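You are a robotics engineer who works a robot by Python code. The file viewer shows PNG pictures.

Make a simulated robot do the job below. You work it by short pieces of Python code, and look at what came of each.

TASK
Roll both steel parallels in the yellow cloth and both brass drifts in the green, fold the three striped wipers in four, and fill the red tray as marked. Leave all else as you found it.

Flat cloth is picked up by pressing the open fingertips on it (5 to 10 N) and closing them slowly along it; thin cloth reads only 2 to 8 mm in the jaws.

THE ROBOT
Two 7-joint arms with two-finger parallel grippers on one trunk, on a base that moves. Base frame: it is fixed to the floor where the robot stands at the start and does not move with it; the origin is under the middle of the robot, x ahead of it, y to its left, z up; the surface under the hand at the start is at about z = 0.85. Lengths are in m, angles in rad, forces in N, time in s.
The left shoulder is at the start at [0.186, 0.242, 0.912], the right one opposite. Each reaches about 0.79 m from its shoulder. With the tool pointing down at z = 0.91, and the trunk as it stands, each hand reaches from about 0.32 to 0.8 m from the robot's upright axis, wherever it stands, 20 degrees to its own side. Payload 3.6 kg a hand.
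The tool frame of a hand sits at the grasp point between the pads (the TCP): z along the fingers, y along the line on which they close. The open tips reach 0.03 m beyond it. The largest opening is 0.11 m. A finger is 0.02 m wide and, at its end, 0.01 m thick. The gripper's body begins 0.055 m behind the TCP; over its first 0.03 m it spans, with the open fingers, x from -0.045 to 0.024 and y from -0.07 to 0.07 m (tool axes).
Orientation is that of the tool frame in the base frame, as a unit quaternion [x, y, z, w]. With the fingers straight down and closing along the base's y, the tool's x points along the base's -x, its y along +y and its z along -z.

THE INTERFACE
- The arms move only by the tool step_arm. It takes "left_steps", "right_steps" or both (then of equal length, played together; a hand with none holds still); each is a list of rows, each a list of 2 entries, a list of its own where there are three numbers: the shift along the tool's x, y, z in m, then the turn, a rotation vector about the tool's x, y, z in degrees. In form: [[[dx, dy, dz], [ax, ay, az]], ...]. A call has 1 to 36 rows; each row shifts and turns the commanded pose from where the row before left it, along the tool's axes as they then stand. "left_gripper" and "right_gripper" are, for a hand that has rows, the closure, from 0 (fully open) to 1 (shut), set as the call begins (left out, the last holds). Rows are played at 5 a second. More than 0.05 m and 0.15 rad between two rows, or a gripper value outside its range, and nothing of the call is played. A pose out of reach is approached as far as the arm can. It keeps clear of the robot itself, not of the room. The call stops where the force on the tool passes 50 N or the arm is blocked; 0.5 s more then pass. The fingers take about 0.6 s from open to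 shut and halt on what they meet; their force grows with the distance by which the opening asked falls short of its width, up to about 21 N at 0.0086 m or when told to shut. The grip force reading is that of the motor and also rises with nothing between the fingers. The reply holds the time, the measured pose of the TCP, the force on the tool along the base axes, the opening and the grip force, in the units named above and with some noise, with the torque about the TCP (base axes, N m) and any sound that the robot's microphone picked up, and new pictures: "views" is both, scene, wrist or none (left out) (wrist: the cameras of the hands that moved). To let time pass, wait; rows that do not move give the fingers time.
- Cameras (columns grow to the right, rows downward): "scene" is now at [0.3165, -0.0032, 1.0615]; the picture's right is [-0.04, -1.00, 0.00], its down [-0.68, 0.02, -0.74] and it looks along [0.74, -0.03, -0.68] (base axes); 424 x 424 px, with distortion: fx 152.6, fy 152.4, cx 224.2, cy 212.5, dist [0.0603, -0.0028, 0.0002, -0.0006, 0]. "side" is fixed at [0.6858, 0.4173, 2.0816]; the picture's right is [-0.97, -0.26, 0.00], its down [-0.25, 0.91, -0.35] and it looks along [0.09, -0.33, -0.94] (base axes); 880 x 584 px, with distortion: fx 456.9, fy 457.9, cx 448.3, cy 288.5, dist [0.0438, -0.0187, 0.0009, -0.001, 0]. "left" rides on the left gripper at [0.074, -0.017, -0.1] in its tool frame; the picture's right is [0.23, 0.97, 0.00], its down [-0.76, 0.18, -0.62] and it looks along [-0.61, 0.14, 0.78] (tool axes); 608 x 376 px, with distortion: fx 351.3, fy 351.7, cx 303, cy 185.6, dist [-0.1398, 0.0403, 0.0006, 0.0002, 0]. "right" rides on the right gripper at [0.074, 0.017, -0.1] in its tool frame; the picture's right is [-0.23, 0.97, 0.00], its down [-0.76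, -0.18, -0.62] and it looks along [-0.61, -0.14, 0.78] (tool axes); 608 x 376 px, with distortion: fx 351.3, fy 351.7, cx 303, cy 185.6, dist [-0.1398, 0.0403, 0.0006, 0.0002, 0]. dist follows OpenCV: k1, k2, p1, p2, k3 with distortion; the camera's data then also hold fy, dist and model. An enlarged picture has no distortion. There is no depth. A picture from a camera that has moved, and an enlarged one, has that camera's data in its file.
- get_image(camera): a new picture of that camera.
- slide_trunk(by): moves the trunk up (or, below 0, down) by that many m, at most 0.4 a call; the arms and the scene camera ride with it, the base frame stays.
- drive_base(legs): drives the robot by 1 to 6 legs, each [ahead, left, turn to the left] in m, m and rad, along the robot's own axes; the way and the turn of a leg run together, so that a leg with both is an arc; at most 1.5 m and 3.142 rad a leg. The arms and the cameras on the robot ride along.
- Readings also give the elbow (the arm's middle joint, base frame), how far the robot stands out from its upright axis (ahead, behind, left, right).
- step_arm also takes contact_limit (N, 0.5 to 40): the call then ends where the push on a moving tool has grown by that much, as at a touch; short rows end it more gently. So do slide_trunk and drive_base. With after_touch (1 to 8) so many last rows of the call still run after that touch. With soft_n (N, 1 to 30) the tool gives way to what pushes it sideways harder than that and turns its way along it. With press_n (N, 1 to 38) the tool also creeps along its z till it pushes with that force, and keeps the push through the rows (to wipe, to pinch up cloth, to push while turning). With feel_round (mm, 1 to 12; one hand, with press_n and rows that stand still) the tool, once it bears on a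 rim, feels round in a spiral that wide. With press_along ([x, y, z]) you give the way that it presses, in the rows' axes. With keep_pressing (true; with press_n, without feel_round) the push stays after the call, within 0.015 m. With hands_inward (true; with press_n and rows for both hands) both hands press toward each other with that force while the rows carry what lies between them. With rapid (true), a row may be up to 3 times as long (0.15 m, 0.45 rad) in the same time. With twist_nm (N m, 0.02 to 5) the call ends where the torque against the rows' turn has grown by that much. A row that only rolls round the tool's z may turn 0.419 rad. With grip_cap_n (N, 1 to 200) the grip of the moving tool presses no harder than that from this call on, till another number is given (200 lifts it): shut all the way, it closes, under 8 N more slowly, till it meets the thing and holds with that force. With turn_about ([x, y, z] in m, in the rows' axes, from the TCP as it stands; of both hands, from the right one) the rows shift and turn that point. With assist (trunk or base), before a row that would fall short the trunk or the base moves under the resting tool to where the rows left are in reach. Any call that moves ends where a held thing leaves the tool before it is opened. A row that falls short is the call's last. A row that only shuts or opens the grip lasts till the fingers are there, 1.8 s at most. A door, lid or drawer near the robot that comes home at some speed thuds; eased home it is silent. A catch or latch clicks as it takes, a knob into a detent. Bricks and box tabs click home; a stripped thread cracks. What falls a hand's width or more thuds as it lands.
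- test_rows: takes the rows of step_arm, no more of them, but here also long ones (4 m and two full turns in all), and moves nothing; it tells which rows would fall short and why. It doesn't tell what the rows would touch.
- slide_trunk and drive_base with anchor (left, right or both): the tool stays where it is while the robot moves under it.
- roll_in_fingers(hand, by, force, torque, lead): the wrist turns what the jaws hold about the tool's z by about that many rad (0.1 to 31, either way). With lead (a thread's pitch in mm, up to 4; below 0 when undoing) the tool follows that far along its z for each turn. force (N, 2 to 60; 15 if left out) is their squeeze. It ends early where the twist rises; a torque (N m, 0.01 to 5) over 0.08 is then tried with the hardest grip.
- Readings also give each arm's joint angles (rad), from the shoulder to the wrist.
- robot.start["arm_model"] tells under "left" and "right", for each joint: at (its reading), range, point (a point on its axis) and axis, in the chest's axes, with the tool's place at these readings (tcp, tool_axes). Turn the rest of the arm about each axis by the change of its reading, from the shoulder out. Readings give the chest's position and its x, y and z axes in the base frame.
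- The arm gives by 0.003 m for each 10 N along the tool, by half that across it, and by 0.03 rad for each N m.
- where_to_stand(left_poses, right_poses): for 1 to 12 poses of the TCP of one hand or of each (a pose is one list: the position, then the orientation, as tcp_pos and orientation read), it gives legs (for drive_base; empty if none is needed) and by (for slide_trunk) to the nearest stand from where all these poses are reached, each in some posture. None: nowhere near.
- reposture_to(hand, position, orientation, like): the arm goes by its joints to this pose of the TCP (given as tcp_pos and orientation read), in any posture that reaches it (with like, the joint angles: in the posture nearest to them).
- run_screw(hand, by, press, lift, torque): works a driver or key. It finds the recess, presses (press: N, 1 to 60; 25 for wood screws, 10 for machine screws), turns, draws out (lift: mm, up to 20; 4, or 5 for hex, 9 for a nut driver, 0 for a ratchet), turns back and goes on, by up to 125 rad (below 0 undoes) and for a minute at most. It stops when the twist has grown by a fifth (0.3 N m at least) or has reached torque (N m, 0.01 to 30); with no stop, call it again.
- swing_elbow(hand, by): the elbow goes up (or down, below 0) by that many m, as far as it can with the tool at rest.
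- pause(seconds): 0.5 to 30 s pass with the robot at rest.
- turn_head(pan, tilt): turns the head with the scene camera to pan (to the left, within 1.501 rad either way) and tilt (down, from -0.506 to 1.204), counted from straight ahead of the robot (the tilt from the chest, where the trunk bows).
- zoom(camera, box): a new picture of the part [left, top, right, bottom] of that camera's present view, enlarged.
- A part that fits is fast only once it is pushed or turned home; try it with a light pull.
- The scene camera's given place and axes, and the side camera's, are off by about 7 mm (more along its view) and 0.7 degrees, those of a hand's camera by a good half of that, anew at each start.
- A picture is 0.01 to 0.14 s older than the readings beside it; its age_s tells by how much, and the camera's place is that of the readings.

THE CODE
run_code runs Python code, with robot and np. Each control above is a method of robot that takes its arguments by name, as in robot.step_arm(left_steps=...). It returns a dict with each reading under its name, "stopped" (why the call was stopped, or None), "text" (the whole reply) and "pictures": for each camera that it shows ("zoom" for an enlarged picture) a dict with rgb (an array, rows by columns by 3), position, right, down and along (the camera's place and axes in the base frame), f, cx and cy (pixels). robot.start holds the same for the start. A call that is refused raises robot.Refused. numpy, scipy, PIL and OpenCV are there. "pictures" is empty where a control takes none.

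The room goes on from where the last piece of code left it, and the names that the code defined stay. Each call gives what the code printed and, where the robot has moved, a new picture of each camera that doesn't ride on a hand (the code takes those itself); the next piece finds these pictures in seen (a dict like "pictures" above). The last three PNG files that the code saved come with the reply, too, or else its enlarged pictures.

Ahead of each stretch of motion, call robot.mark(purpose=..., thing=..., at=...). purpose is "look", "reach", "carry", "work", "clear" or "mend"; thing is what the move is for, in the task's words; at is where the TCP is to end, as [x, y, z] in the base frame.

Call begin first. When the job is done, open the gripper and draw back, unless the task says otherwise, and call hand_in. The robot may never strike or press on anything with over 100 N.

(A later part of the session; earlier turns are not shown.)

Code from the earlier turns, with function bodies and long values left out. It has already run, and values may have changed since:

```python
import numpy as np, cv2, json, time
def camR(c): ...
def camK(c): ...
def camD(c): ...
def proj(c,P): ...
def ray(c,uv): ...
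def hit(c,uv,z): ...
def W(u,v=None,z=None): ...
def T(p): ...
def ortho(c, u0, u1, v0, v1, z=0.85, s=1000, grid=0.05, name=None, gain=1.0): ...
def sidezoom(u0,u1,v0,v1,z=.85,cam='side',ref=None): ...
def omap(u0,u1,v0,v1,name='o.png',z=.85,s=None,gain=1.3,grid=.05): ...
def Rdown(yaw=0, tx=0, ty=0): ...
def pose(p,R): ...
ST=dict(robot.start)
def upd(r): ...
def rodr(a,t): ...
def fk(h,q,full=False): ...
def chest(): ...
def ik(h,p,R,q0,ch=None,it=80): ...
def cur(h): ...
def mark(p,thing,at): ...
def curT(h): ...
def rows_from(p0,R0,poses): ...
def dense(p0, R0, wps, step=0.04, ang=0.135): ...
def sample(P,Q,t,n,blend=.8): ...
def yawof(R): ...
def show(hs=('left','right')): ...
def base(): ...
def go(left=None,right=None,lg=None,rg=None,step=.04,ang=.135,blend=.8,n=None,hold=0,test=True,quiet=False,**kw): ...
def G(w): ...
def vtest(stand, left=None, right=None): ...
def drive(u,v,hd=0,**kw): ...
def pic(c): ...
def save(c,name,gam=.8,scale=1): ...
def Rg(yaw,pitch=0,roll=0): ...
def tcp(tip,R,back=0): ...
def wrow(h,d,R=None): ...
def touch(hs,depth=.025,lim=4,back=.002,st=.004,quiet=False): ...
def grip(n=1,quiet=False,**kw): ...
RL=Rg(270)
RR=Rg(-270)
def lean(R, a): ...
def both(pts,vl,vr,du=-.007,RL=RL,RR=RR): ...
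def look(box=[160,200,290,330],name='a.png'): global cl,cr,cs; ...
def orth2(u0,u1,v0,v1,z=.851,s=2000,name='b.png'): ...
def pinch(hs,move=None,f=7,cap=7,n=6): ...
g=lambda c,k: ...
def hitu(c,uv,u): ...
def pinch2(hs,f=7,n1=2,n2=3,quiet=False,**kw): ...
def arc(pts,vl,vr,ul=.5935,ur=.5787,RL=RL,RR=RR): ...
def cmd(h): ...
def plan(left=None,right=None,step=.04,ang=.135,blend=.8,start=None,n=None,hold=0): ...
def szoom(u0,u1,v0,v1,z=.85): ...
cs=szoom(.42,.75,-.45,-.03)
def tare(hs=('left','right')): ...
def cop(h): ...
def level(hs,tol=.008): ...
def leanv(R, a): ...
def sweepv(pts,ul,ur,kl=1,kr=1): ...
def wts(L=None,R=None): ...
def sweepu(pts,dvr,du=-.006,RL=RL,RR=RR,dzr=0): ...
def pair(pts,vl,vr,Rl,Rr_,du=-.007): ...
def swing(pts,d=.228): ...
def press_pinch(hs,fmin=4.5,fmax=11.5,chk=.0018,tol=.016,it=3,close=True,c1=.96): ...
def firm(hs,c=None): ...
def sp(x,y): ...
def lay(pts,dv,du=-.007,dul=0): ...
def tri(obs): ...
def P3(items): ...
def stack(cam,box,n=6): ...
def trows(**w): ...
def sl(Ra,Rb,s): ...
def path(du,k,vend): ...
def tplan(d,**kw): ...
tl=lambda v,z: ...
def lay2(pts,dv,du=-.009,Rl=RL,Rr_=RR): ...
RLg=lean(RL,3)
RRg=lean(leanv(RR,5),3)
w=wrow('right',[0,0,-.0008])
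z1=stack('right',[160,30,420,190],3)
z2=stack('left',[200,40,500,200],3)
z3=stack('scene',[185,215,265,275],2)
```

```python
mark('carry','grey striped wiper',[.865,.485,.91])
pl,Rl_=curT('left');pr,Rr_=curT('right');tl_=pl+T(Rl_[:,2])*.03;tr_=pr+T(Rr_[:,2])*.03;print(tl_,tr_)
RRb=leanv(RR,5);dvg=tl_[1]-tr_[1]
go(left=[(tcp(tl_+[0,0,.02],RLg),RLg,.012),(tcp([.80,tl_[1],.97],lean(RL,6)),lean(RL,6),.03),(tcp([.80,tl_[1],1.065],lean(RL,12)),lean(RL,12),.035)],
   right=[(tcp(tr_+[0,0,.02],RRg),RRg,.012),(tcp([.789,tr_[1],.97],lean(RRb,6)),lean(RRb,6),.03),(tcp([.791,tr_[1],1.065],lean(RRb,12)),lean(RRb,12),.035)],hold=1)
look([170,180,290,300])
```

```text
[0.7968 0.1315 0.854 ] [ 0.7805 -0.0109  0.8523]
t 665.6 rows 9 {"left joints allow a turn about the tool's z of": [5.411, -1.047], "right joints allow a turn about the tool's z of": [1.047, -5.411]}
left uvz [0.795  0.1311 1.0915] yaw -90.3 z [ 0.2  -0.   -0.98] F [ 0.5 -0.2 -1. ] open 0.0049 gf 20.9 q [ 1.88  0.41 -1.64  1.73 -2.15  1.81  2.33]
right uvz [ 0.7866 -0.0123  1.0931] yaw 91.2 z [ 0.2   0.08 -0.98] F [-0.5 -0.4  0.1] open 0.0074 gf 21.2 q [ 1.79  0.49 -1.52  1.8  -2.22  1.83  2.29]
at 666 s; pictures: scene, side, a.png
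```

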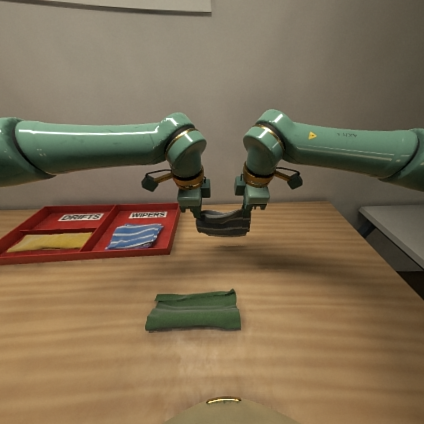

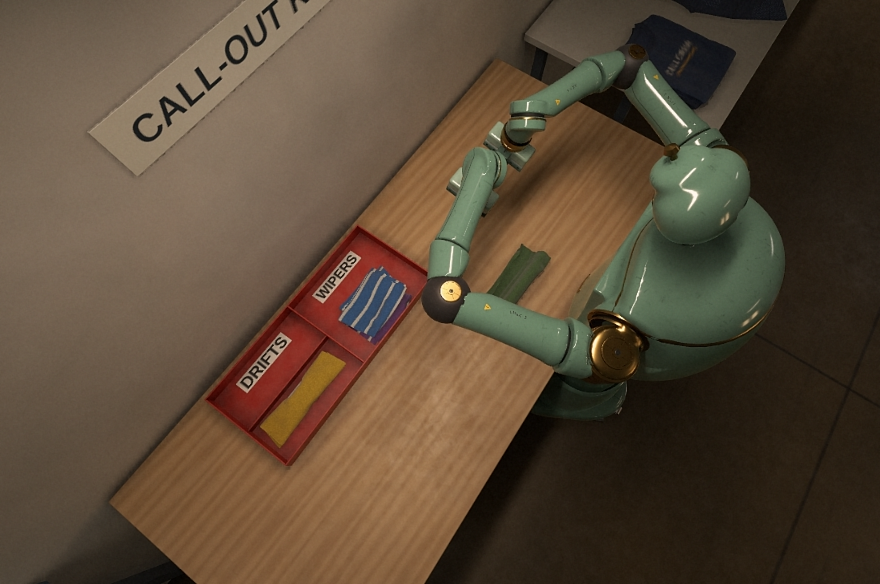

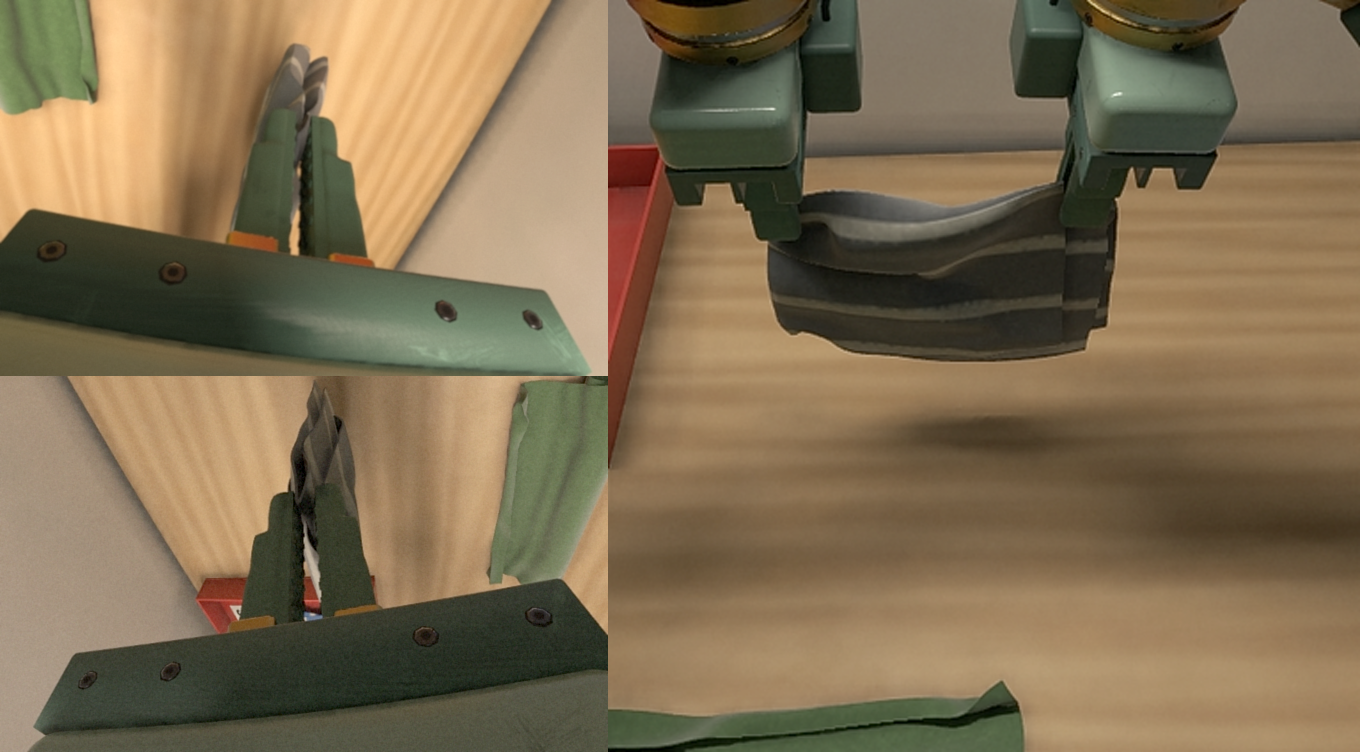

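```python
drive(.303,.408,0);show()
look([170,180,290,300])
z1=stack('right',[0,0,330,230],3);save(z1,'b.png',.55,2)
z2=stack('left',[280,0,608,260],3);save(z2,'c.png',.7,2)
```

```text
base [0.2981 0.4124] -0.3 None
left uvz [0.797  0.4777 1.0908] yaw -90.3 z [ 0.2  -0.   -0.98] F [ 0.9  0.1 -0.8] open 0.0049 gf 20.5 q [ 1.88  0.41 -1.64  1.73 -2.15  1.81  2.33]
right uvz [0.7887 0.3344 1.093 ] yaw 91.2 z [ 0.2   0.08 -0.98] F [-0.5 -0.1  0.2] open 0.0074 gf 21.1 q [ 1.79  0.49 -1.52  1.8  -2.22  1.83  2.29]
at 669 s; pictures: scene, side, a.png, b.png, c.png
```

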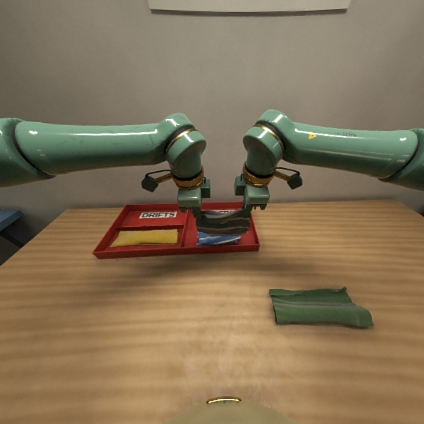

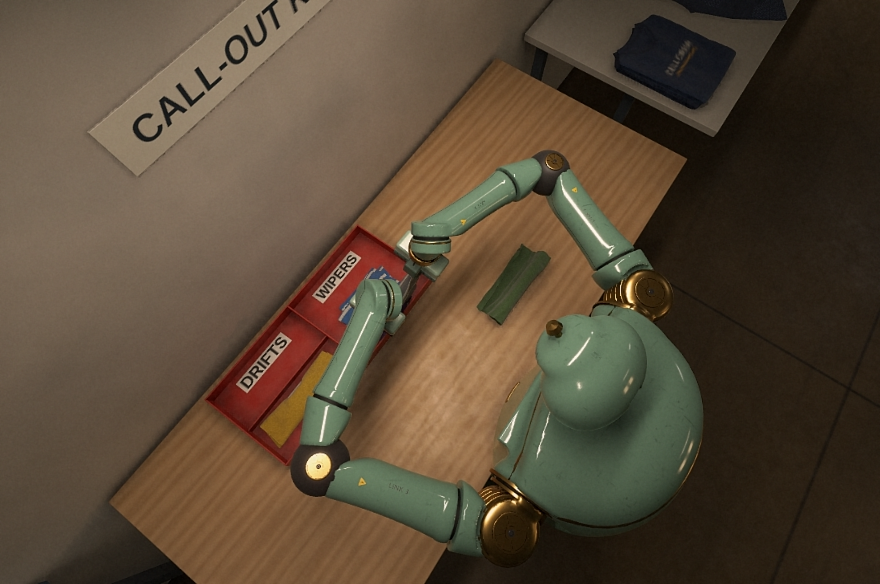

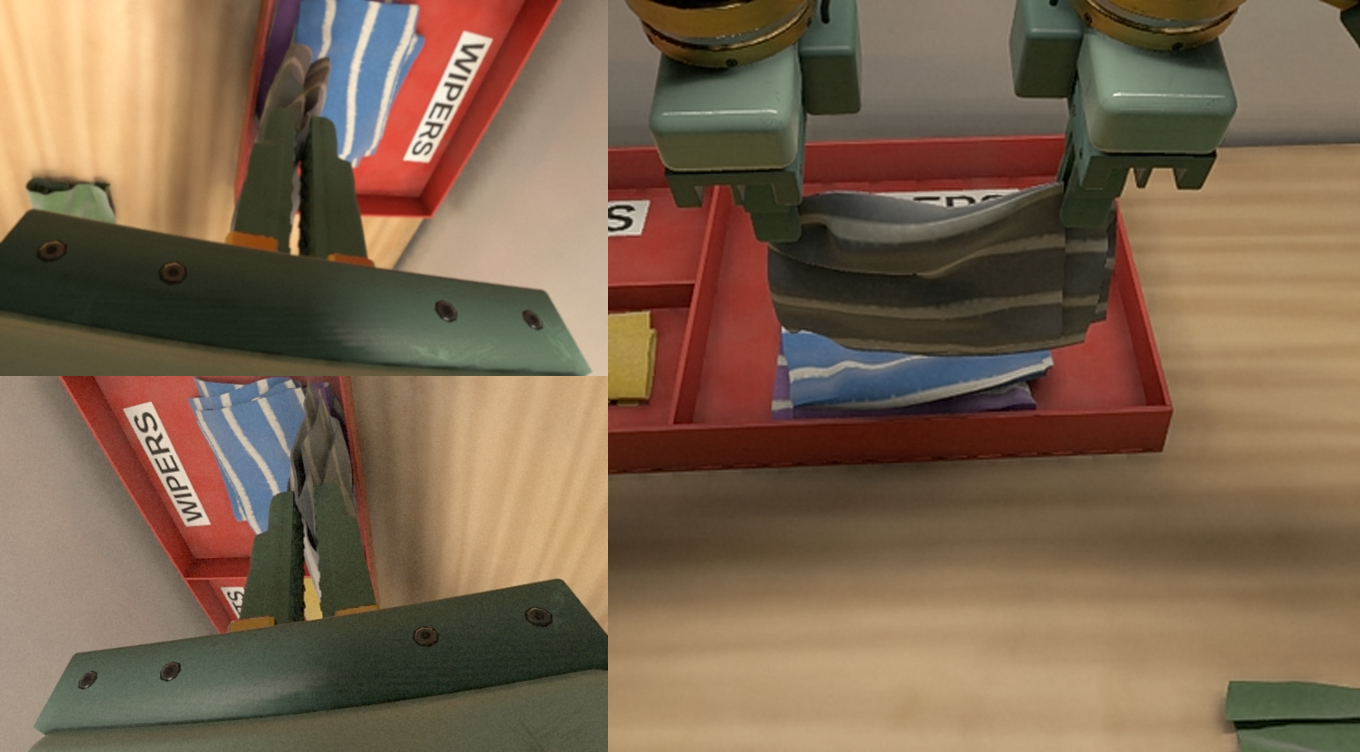

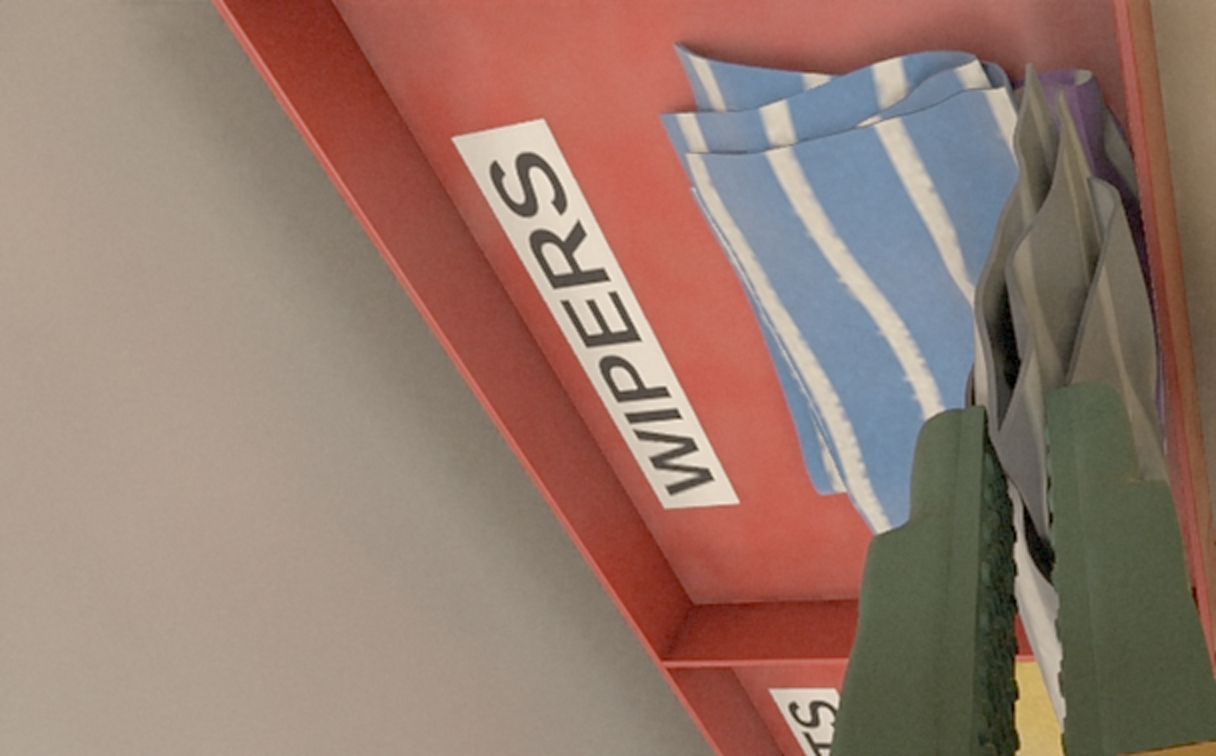

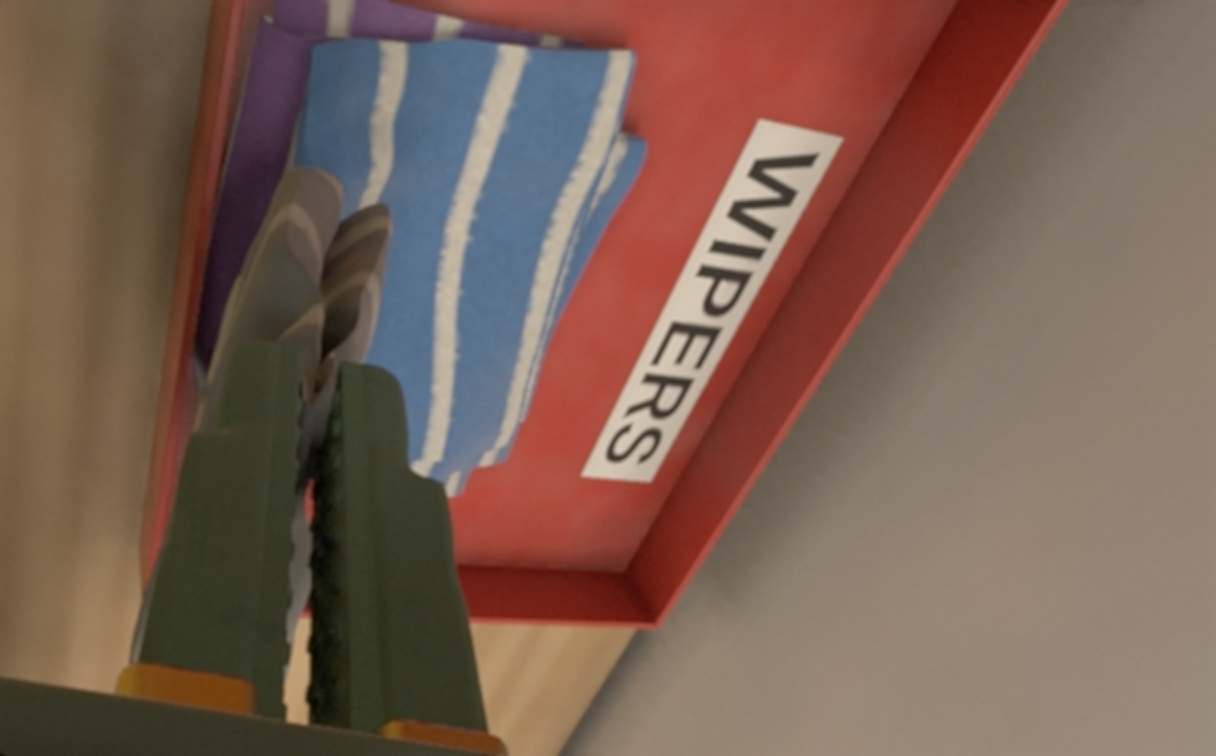

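```python
print('blue near-left',P3([(z2,[315,42],2),(cs,sp(791,404))]))
print('blue near-right',P3([(z1,[975,56],2),(cs,sp(1053,364))]))
print('blue far-right top',P3([(z1,[688,154],2),(z2,[483,466],2)]))
print('blue far-left bottom',P3([(z1,[820,494],2),(z2,[645,145],2)]))
print('label W',P3([(z1,[740,504],2),(z2,[757,120],2)]))
print('grey right bottom',P3([(z1,[1060,93],2),(cs,sp(1106,320))]),P3([(z1,[1095,178],2),(cs,sp(1085,344))]))
print('grey left bottom',P3([(z2,[305,168],2),(cs,sp(788,333))]))
for a in(0,5,10):
  for u in(.86,.875):
    d=lay2([(.97,.483,.98,28),(u,.483,.885,a)],.143,Rl=RL,Rr_=RRb);print(a,u,trows(**d)[:150])
```

```text
blue near-left (array([0.8402, 0.4952, 0.8558]), array([1.6, 0.8]))
blue near-right (array([0.8365, 0.3261, 0.892 ]), array([0.9, 0.4]))
blue far-right top (array([0.9475, 0.3436, 0.872 ]), array([7.7, 5.4]))
blue far-left bottom (array([0.9593, 0.4868, 0.8671]), array([ 8.8, 10.3]))
label W (array([1.0099, 0.5003, 0.853 ]), array([ 8.9, 10.7]))
grey right bottom (array([0.7952, 0.3105, 0.9829]), array([3.2, 1.1])) (array([0.7893, 0.3255, 0.9762]), array([16. ,  6.2]))
grey left bottom (array([0.82  , 0.4844, 0.9521]), array([3.8, 1.8]))
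0 0.86 every row is in reach
0 0.875 every row is in reach
5 0.86 every row is in reach
5 0.875 every row is in reach
10 0.86 every row is in reach
10 0.875 every row is in reach
at 669 s; pictures: scene, side
```

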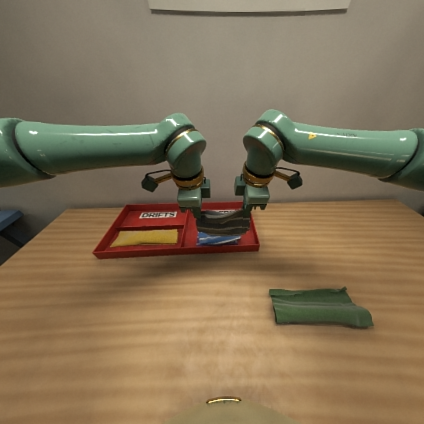

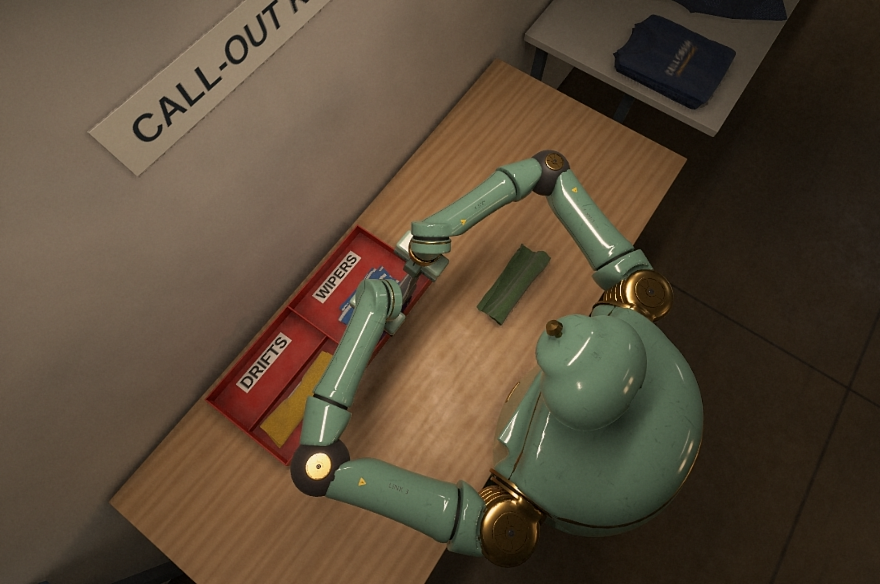

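```python
d=lay2([(.90,.485,1.055,20,.04),(.972,.487,1.005,27,.03),(.978,.487,.964,27,.015),(.925,.487,.925,17,.02),(.884,.487,.893,6,.018),(.877,.487,.882,3,.01)],.143,Rl=RL,Rr_=RRb)
go(**d,hold=1)
look([170,190,280,300])
z1=stack('right',[100,20,480,230],2);save(z1,'b.png',.55,2)
z2=stack('left',[130,0,510,220],2);save(z2,'c.png',.7,2)
```

```text
t 673.1 rows 16 {"left joints allow a turn about the tool's z of": [5.061, -1.047], "right joints allow a turn about the tool's z of": [1.222, -5.061]}
left uvz [0.8761 0.4865 0.9125] yaw -90.0 z [ 0.05  0.   -1.  ] F [ 0.7 -0.5 -0.3] open 0.0048 gf 20.8 q [ 1.52  0.22 -1.7   1.11 -2.15  1.57  2.04]
right uvz [0.8661 0.3409 0.9122] yaw 90.5 z [ 0.05  0.09 -0.99] F [-0.3 -0.3  0.4] open 0.0072 gf 21.0 q [ 1.45  0.26 -1.58  1.18 -2.2   1.57  2.02]
at 673 s; pictures: scene, side, a.png, b.png, c.png
```

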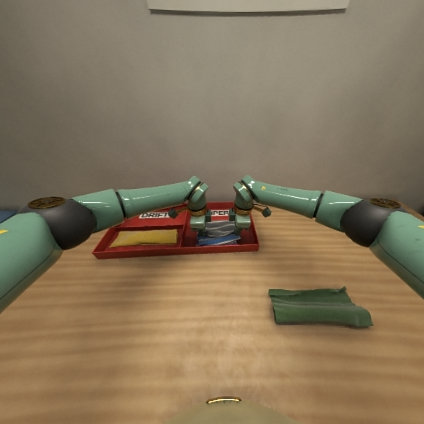

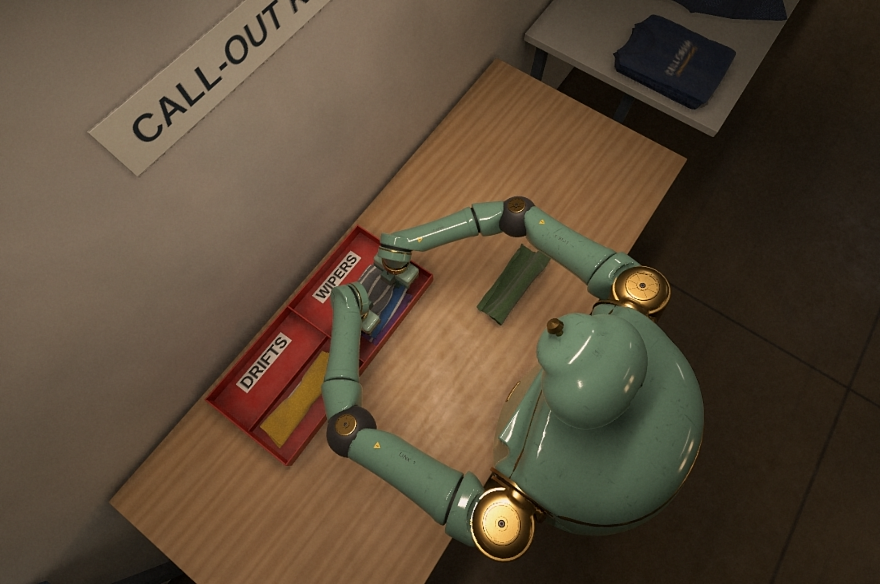

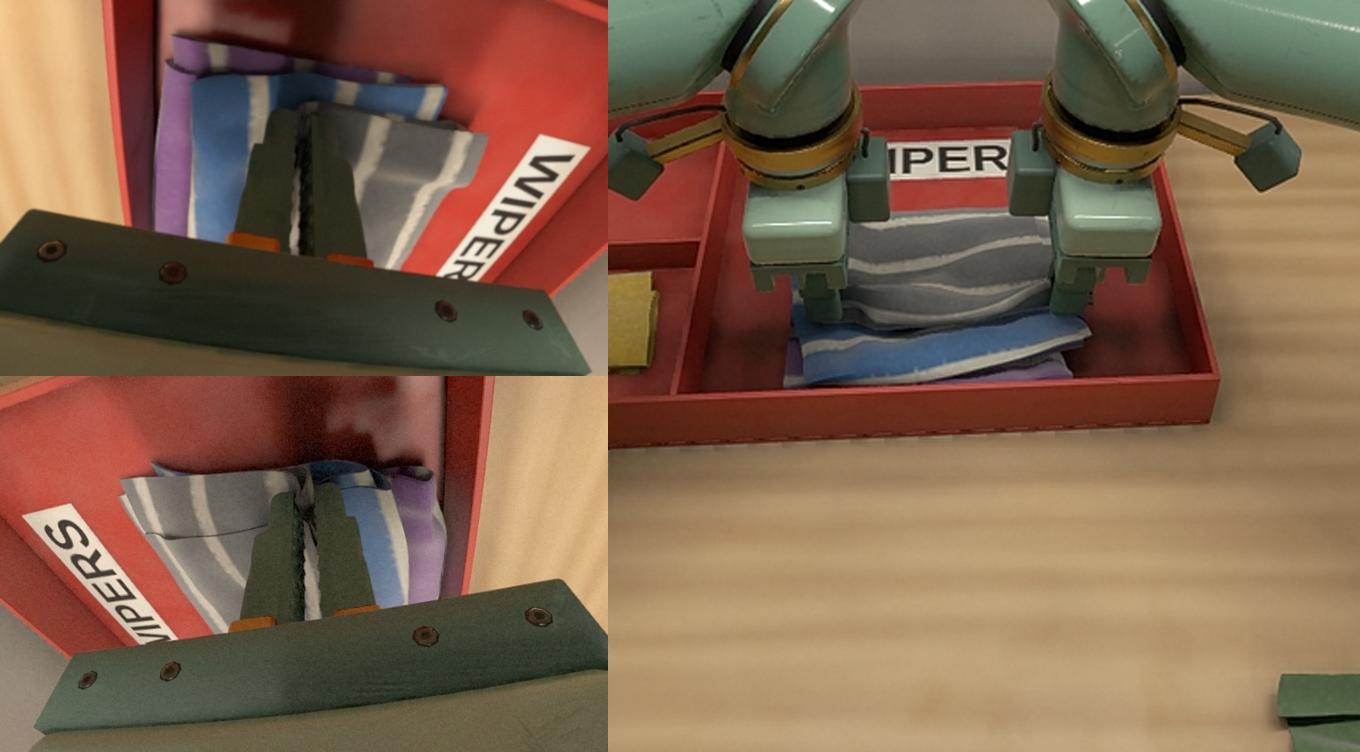

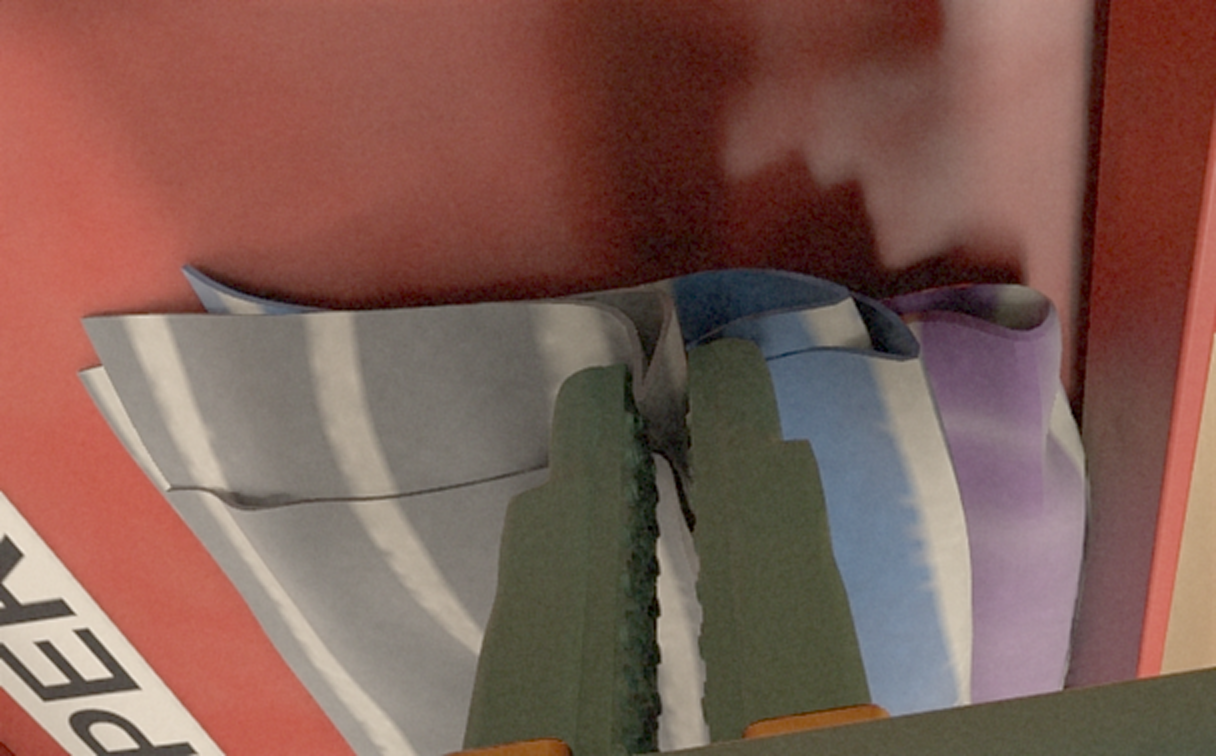

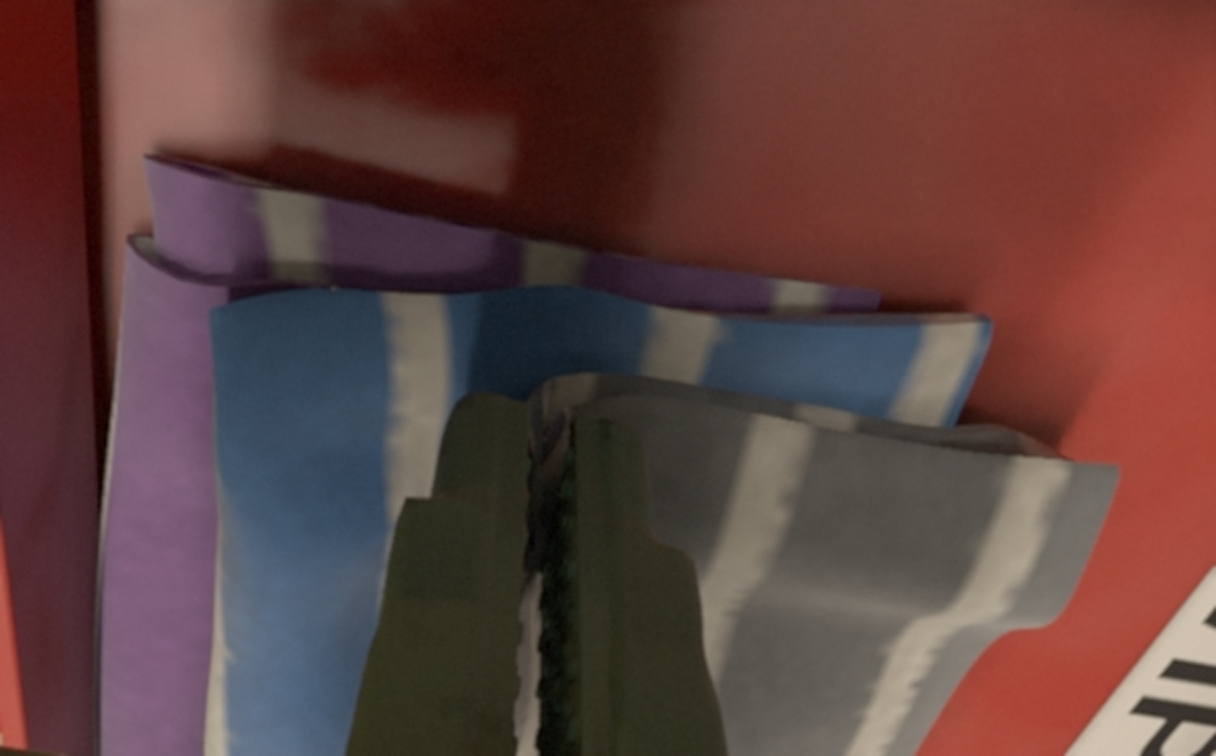

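```python
mark('clear','grey striped wiper',[.80,.49,.985])
pL,R1=curT('left');pR,R2=curT('right')
go(left=[(pL+[-.008,0,0],R1,.004)],right=[(pR+[-.008,0,0],R2,.004)],lg=G(.036),rg=G(.036),quiet=True)
z1=stack('right',[100,20,480,230],1);save(z1,'b.png',.55,2)
z2=stack('left',[130,0,510,220],1);save(z2,'c.png',.7,2)
z3=stack('scene',[190,205,255,255],2);save(z3,'d.png',.7,2)
```

```text
at 674 s; pictures: scene, side, b.png, c.png, d.png
```

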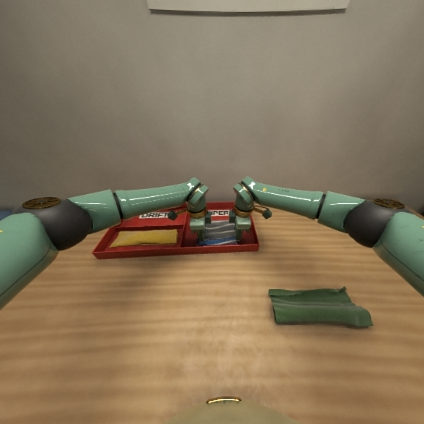

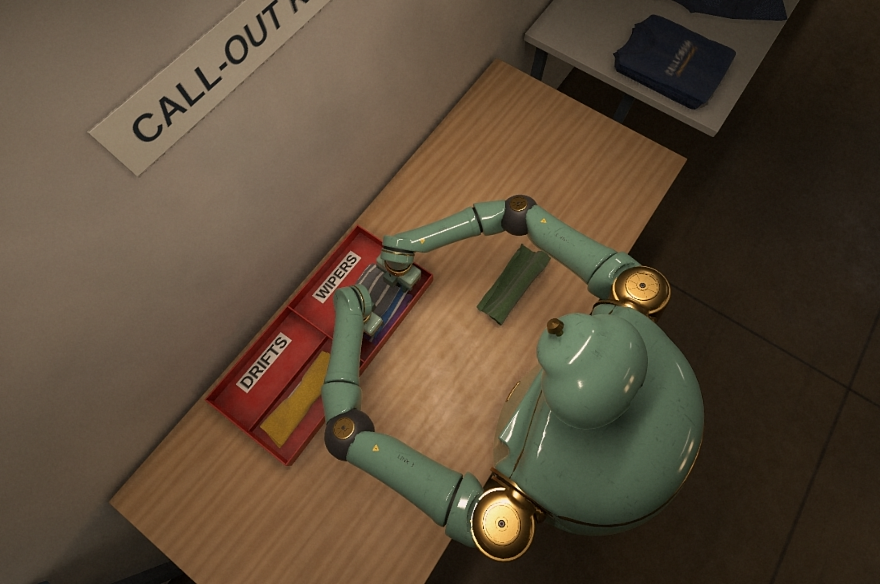

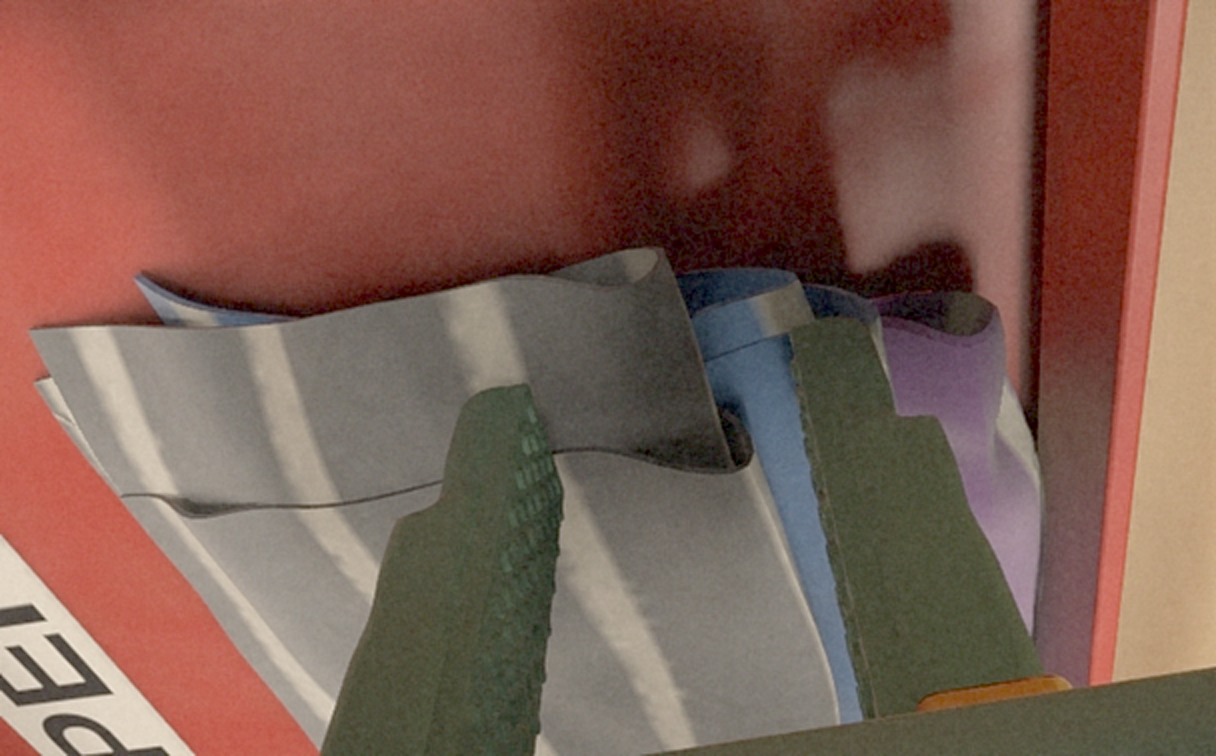

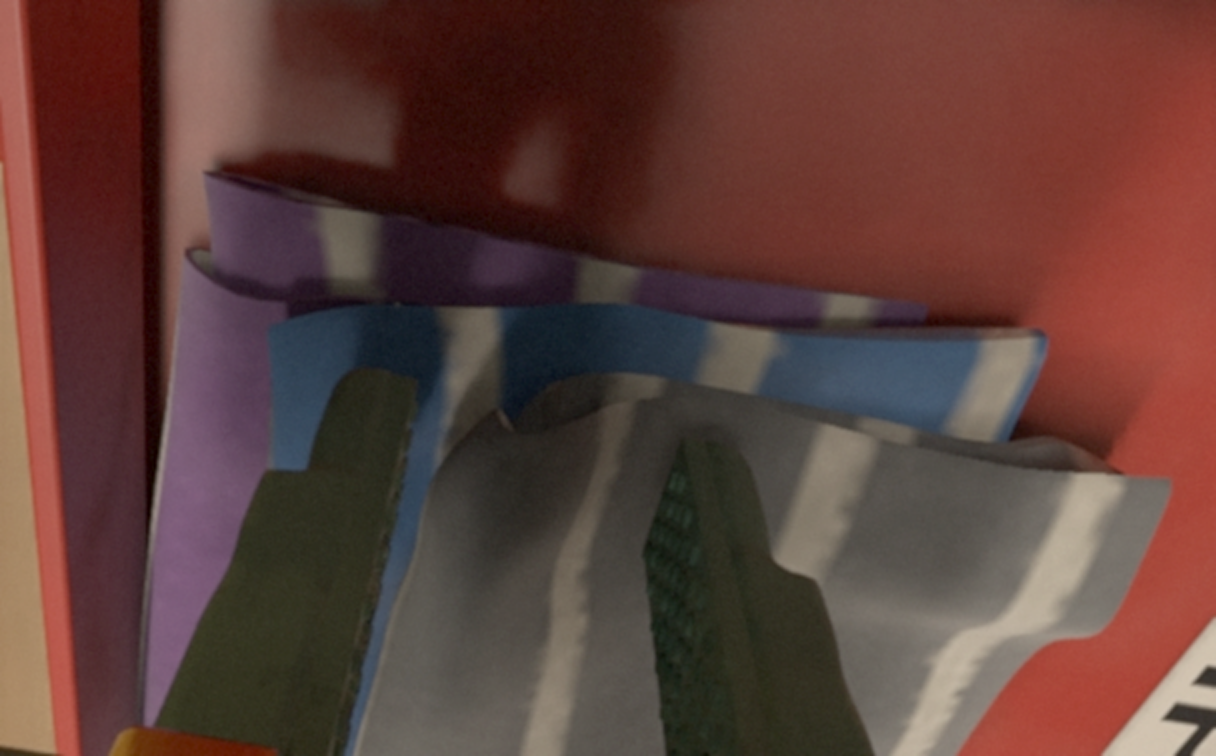

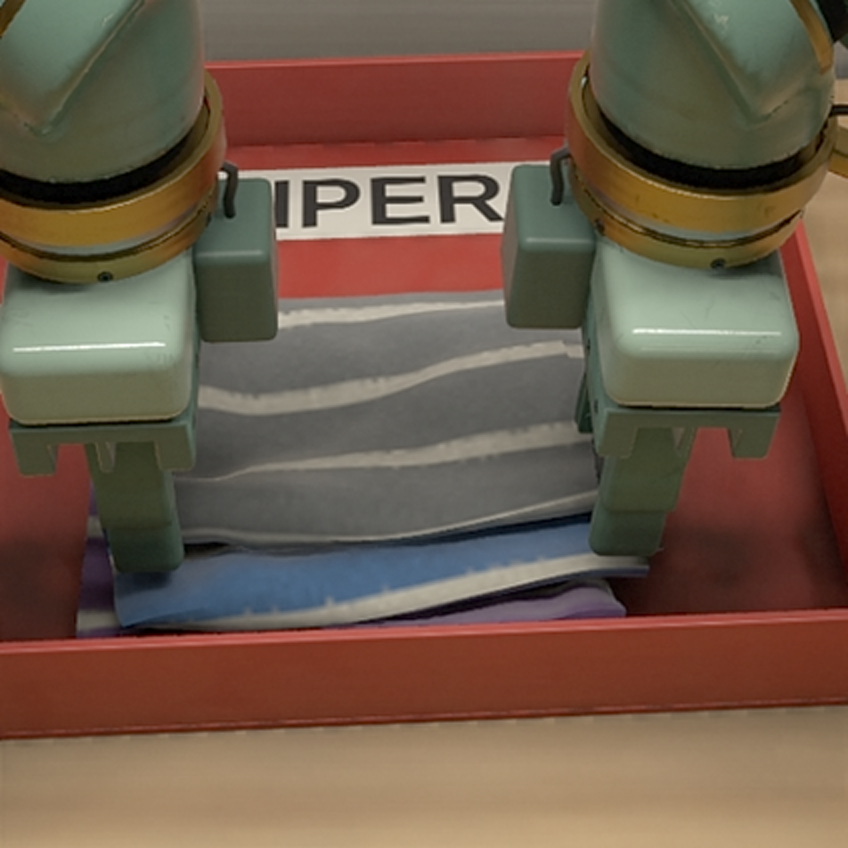

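```python
import inspect
show()
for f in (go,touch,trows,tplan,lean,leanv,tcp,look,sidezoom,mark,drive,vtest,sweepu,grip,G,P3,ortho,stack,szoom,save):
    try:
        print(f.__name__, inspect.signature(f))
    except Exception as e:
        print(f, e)
print(curT('left'),curT('right'))
```

```text
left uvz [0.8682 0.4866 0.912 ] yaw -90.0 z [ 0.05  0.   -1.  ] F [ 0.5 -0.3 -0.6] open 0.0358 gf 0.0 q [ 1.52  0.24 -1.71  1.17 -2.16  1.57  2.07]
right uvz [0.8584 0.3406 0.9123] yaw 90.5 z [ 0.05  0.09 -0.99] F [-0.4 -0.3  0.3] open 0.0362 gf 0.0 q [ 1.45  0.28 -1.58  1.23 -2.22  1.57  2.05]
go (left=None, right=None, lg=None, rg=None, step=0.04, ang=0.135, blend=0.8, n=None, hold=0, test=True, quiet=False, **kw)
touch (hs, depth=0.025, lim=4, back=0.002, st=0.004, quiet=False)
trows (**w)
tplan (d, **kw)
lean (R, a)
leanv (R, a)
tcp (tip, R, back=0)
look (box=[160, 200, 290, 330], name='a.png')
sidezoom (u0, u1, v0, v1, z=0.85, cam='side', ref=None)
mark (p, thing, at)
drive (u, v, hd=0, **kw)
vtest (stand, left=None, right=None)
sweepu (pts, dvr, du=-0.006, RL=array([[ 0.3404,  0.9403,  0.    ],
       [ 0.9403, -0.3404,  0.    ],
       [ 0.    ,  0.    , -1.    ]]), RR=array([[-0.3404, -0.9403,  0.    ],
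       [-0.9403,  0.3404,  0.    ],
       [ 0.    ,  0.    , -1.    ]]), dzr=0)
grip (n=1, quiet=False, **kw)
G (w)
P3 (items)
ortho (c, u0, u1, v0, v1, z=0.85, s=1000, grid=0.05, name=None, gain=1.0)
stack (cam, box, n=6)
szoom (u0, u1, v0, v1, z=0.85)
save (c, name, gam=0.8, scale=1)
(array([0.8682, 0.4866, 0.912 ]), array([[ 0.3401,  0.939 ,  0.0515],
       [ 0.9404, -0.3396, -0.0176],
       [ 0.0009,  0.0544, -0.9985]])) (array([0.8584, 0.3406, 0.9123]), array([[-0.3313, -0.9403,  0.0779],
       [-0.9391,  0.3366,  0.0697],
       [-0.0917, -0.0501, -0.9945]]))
at 674 s; pictures: none, as the robot has not moved
```

```python
pL,RLc=curT('left'); pR,RRc=curT('right')
mark('clear','grey wiper',[pL[0]-0.02,pL[1],1.0])
go(left=[(pL+[0,0,0.045],lean(RL,3)),(pL+[-0.03,0,0.09],lean(RL,3))],right=[(pR+[0,0,0.045],lean(leanv(RR,5),3)),(pR+[-0.03,0,0.09],lean(leanv(RR,5),3))])
look()
```

```text
t 675.2 rows 3 {"left joints allow a turn about the tool's z of": [5.236, -1.222], "right joints allow a turn about the tool's z of": [1.222, -5.236]}
left uvz [0.8366 0.4868 1.0025] yaw -89.9 z [ 0.05 -0.   -1.  ] F [ 0.5 -0.1 -0.3] open 0.0358 gf 0.0 q [ 1.7   0.34 -1.68  1.44 -2.13  1.73  2.14]
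right uvz [0.8275 0.3412 1.0019] yaw 90.1 z [ 0.06  0.08 -0.99] F [-0.4 -0.5  0.4] open 0.0362 gf 0.1 q [ 1.61  0.37 -1.56  1.49 -2.2   1.74  2.14]
at 675 s; pictures: scene, side, a.png
```

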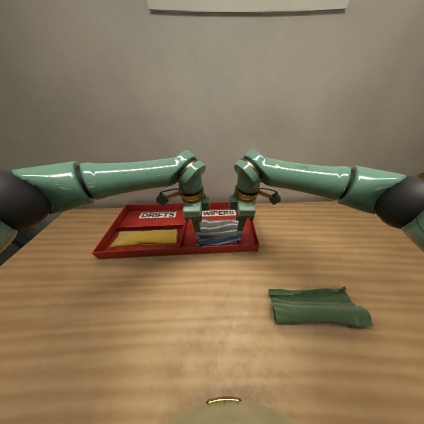

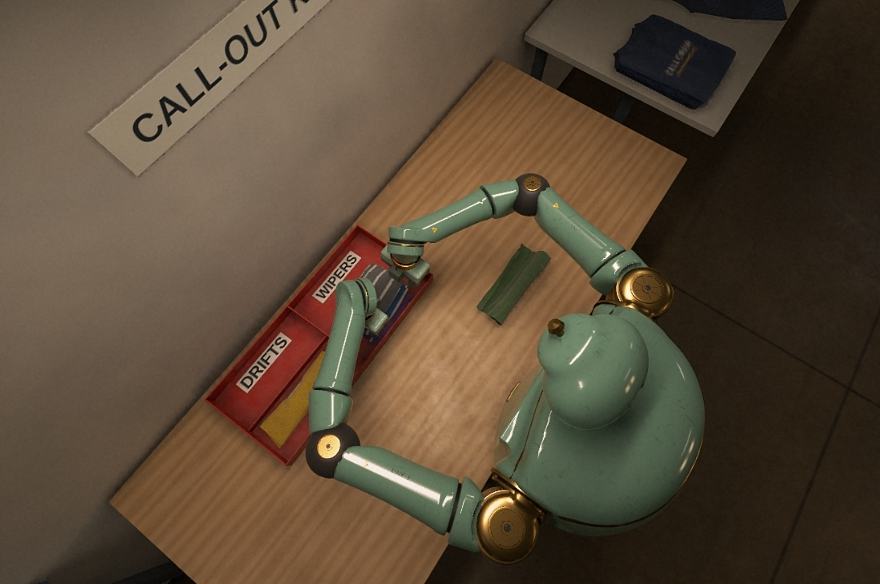

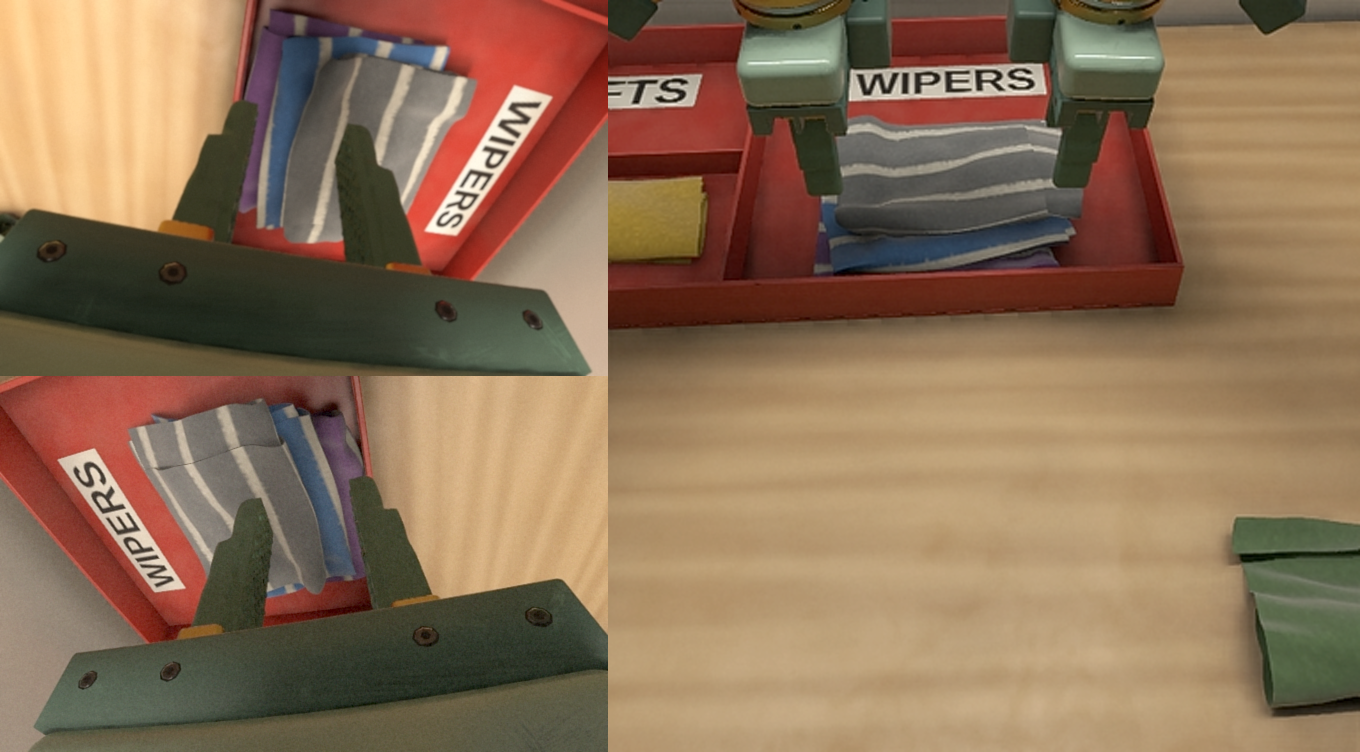

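```python
from PIL import Image
c1=stack('scene',[255,265,385,350],6)
c2=sidezoom(0.50,0.72,-0.03,0.32)
Image.fromarray(c1['rgb'].astype(np.uint8)).save('g1.png')
o=ortho(c2,0.50,0.72,-0.03,0.32,z=0.87,s=2500,grid=0.02,name='g2.png',gain=1.6)
o=ortho(c1,0.50,0.72,-0.03,0.32,z=0.87,s=2500,grid=0.02,name='g3.png',gain=1.3)
```

```text
at 675 s; pictures: g1.png, g2.png, g3.png
```

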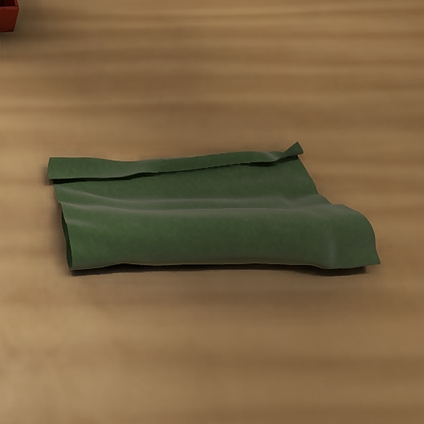

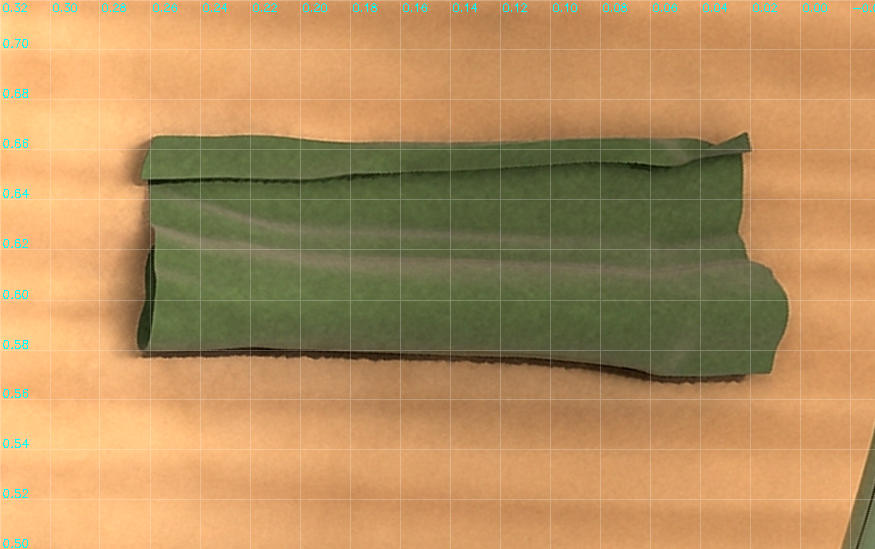

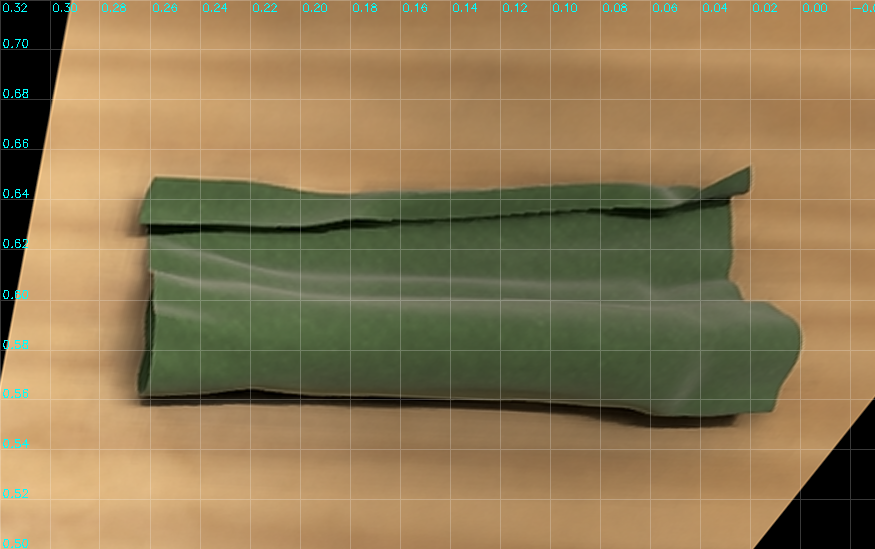

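```python
Rp=Rg(268,0,0)
print(np.round(Rp,3),np.round(RL,3))
rest=(np.array([0.56,-0.16,1.06]),RR)
print(trows(left=[(tcp([0.59,0.143,0.95],Rp),Rp),(tcp([0.59,0.143,0.854],Rp),Rp)],right=[rest,rest]))
```

```text
[[ 0.373  0.928  0.   ]
 [ 0.928 -0.373  0.   ]
 [ 0.     0.    -1.   ]] [[ 0.34  0.94  0.  ]
 [ 0.94 -0.34  0.  ]
 [ 0.    0.   -1.  ]]
left hand would fall short: row 1, 2 (row 1: joint 2 at its end (1 is at the shoulder); short by 0.083 m and 0.017 rad; no clear posture reaches the last pose from here; it does with the base 0.0 m ahead and -0.1 to the left; it does with the tool turned by [-0.489, 0.192, 0.0] rad about the base axes; with assist the robot looks for a place from w
at 675 s; pictures: scene, side
```

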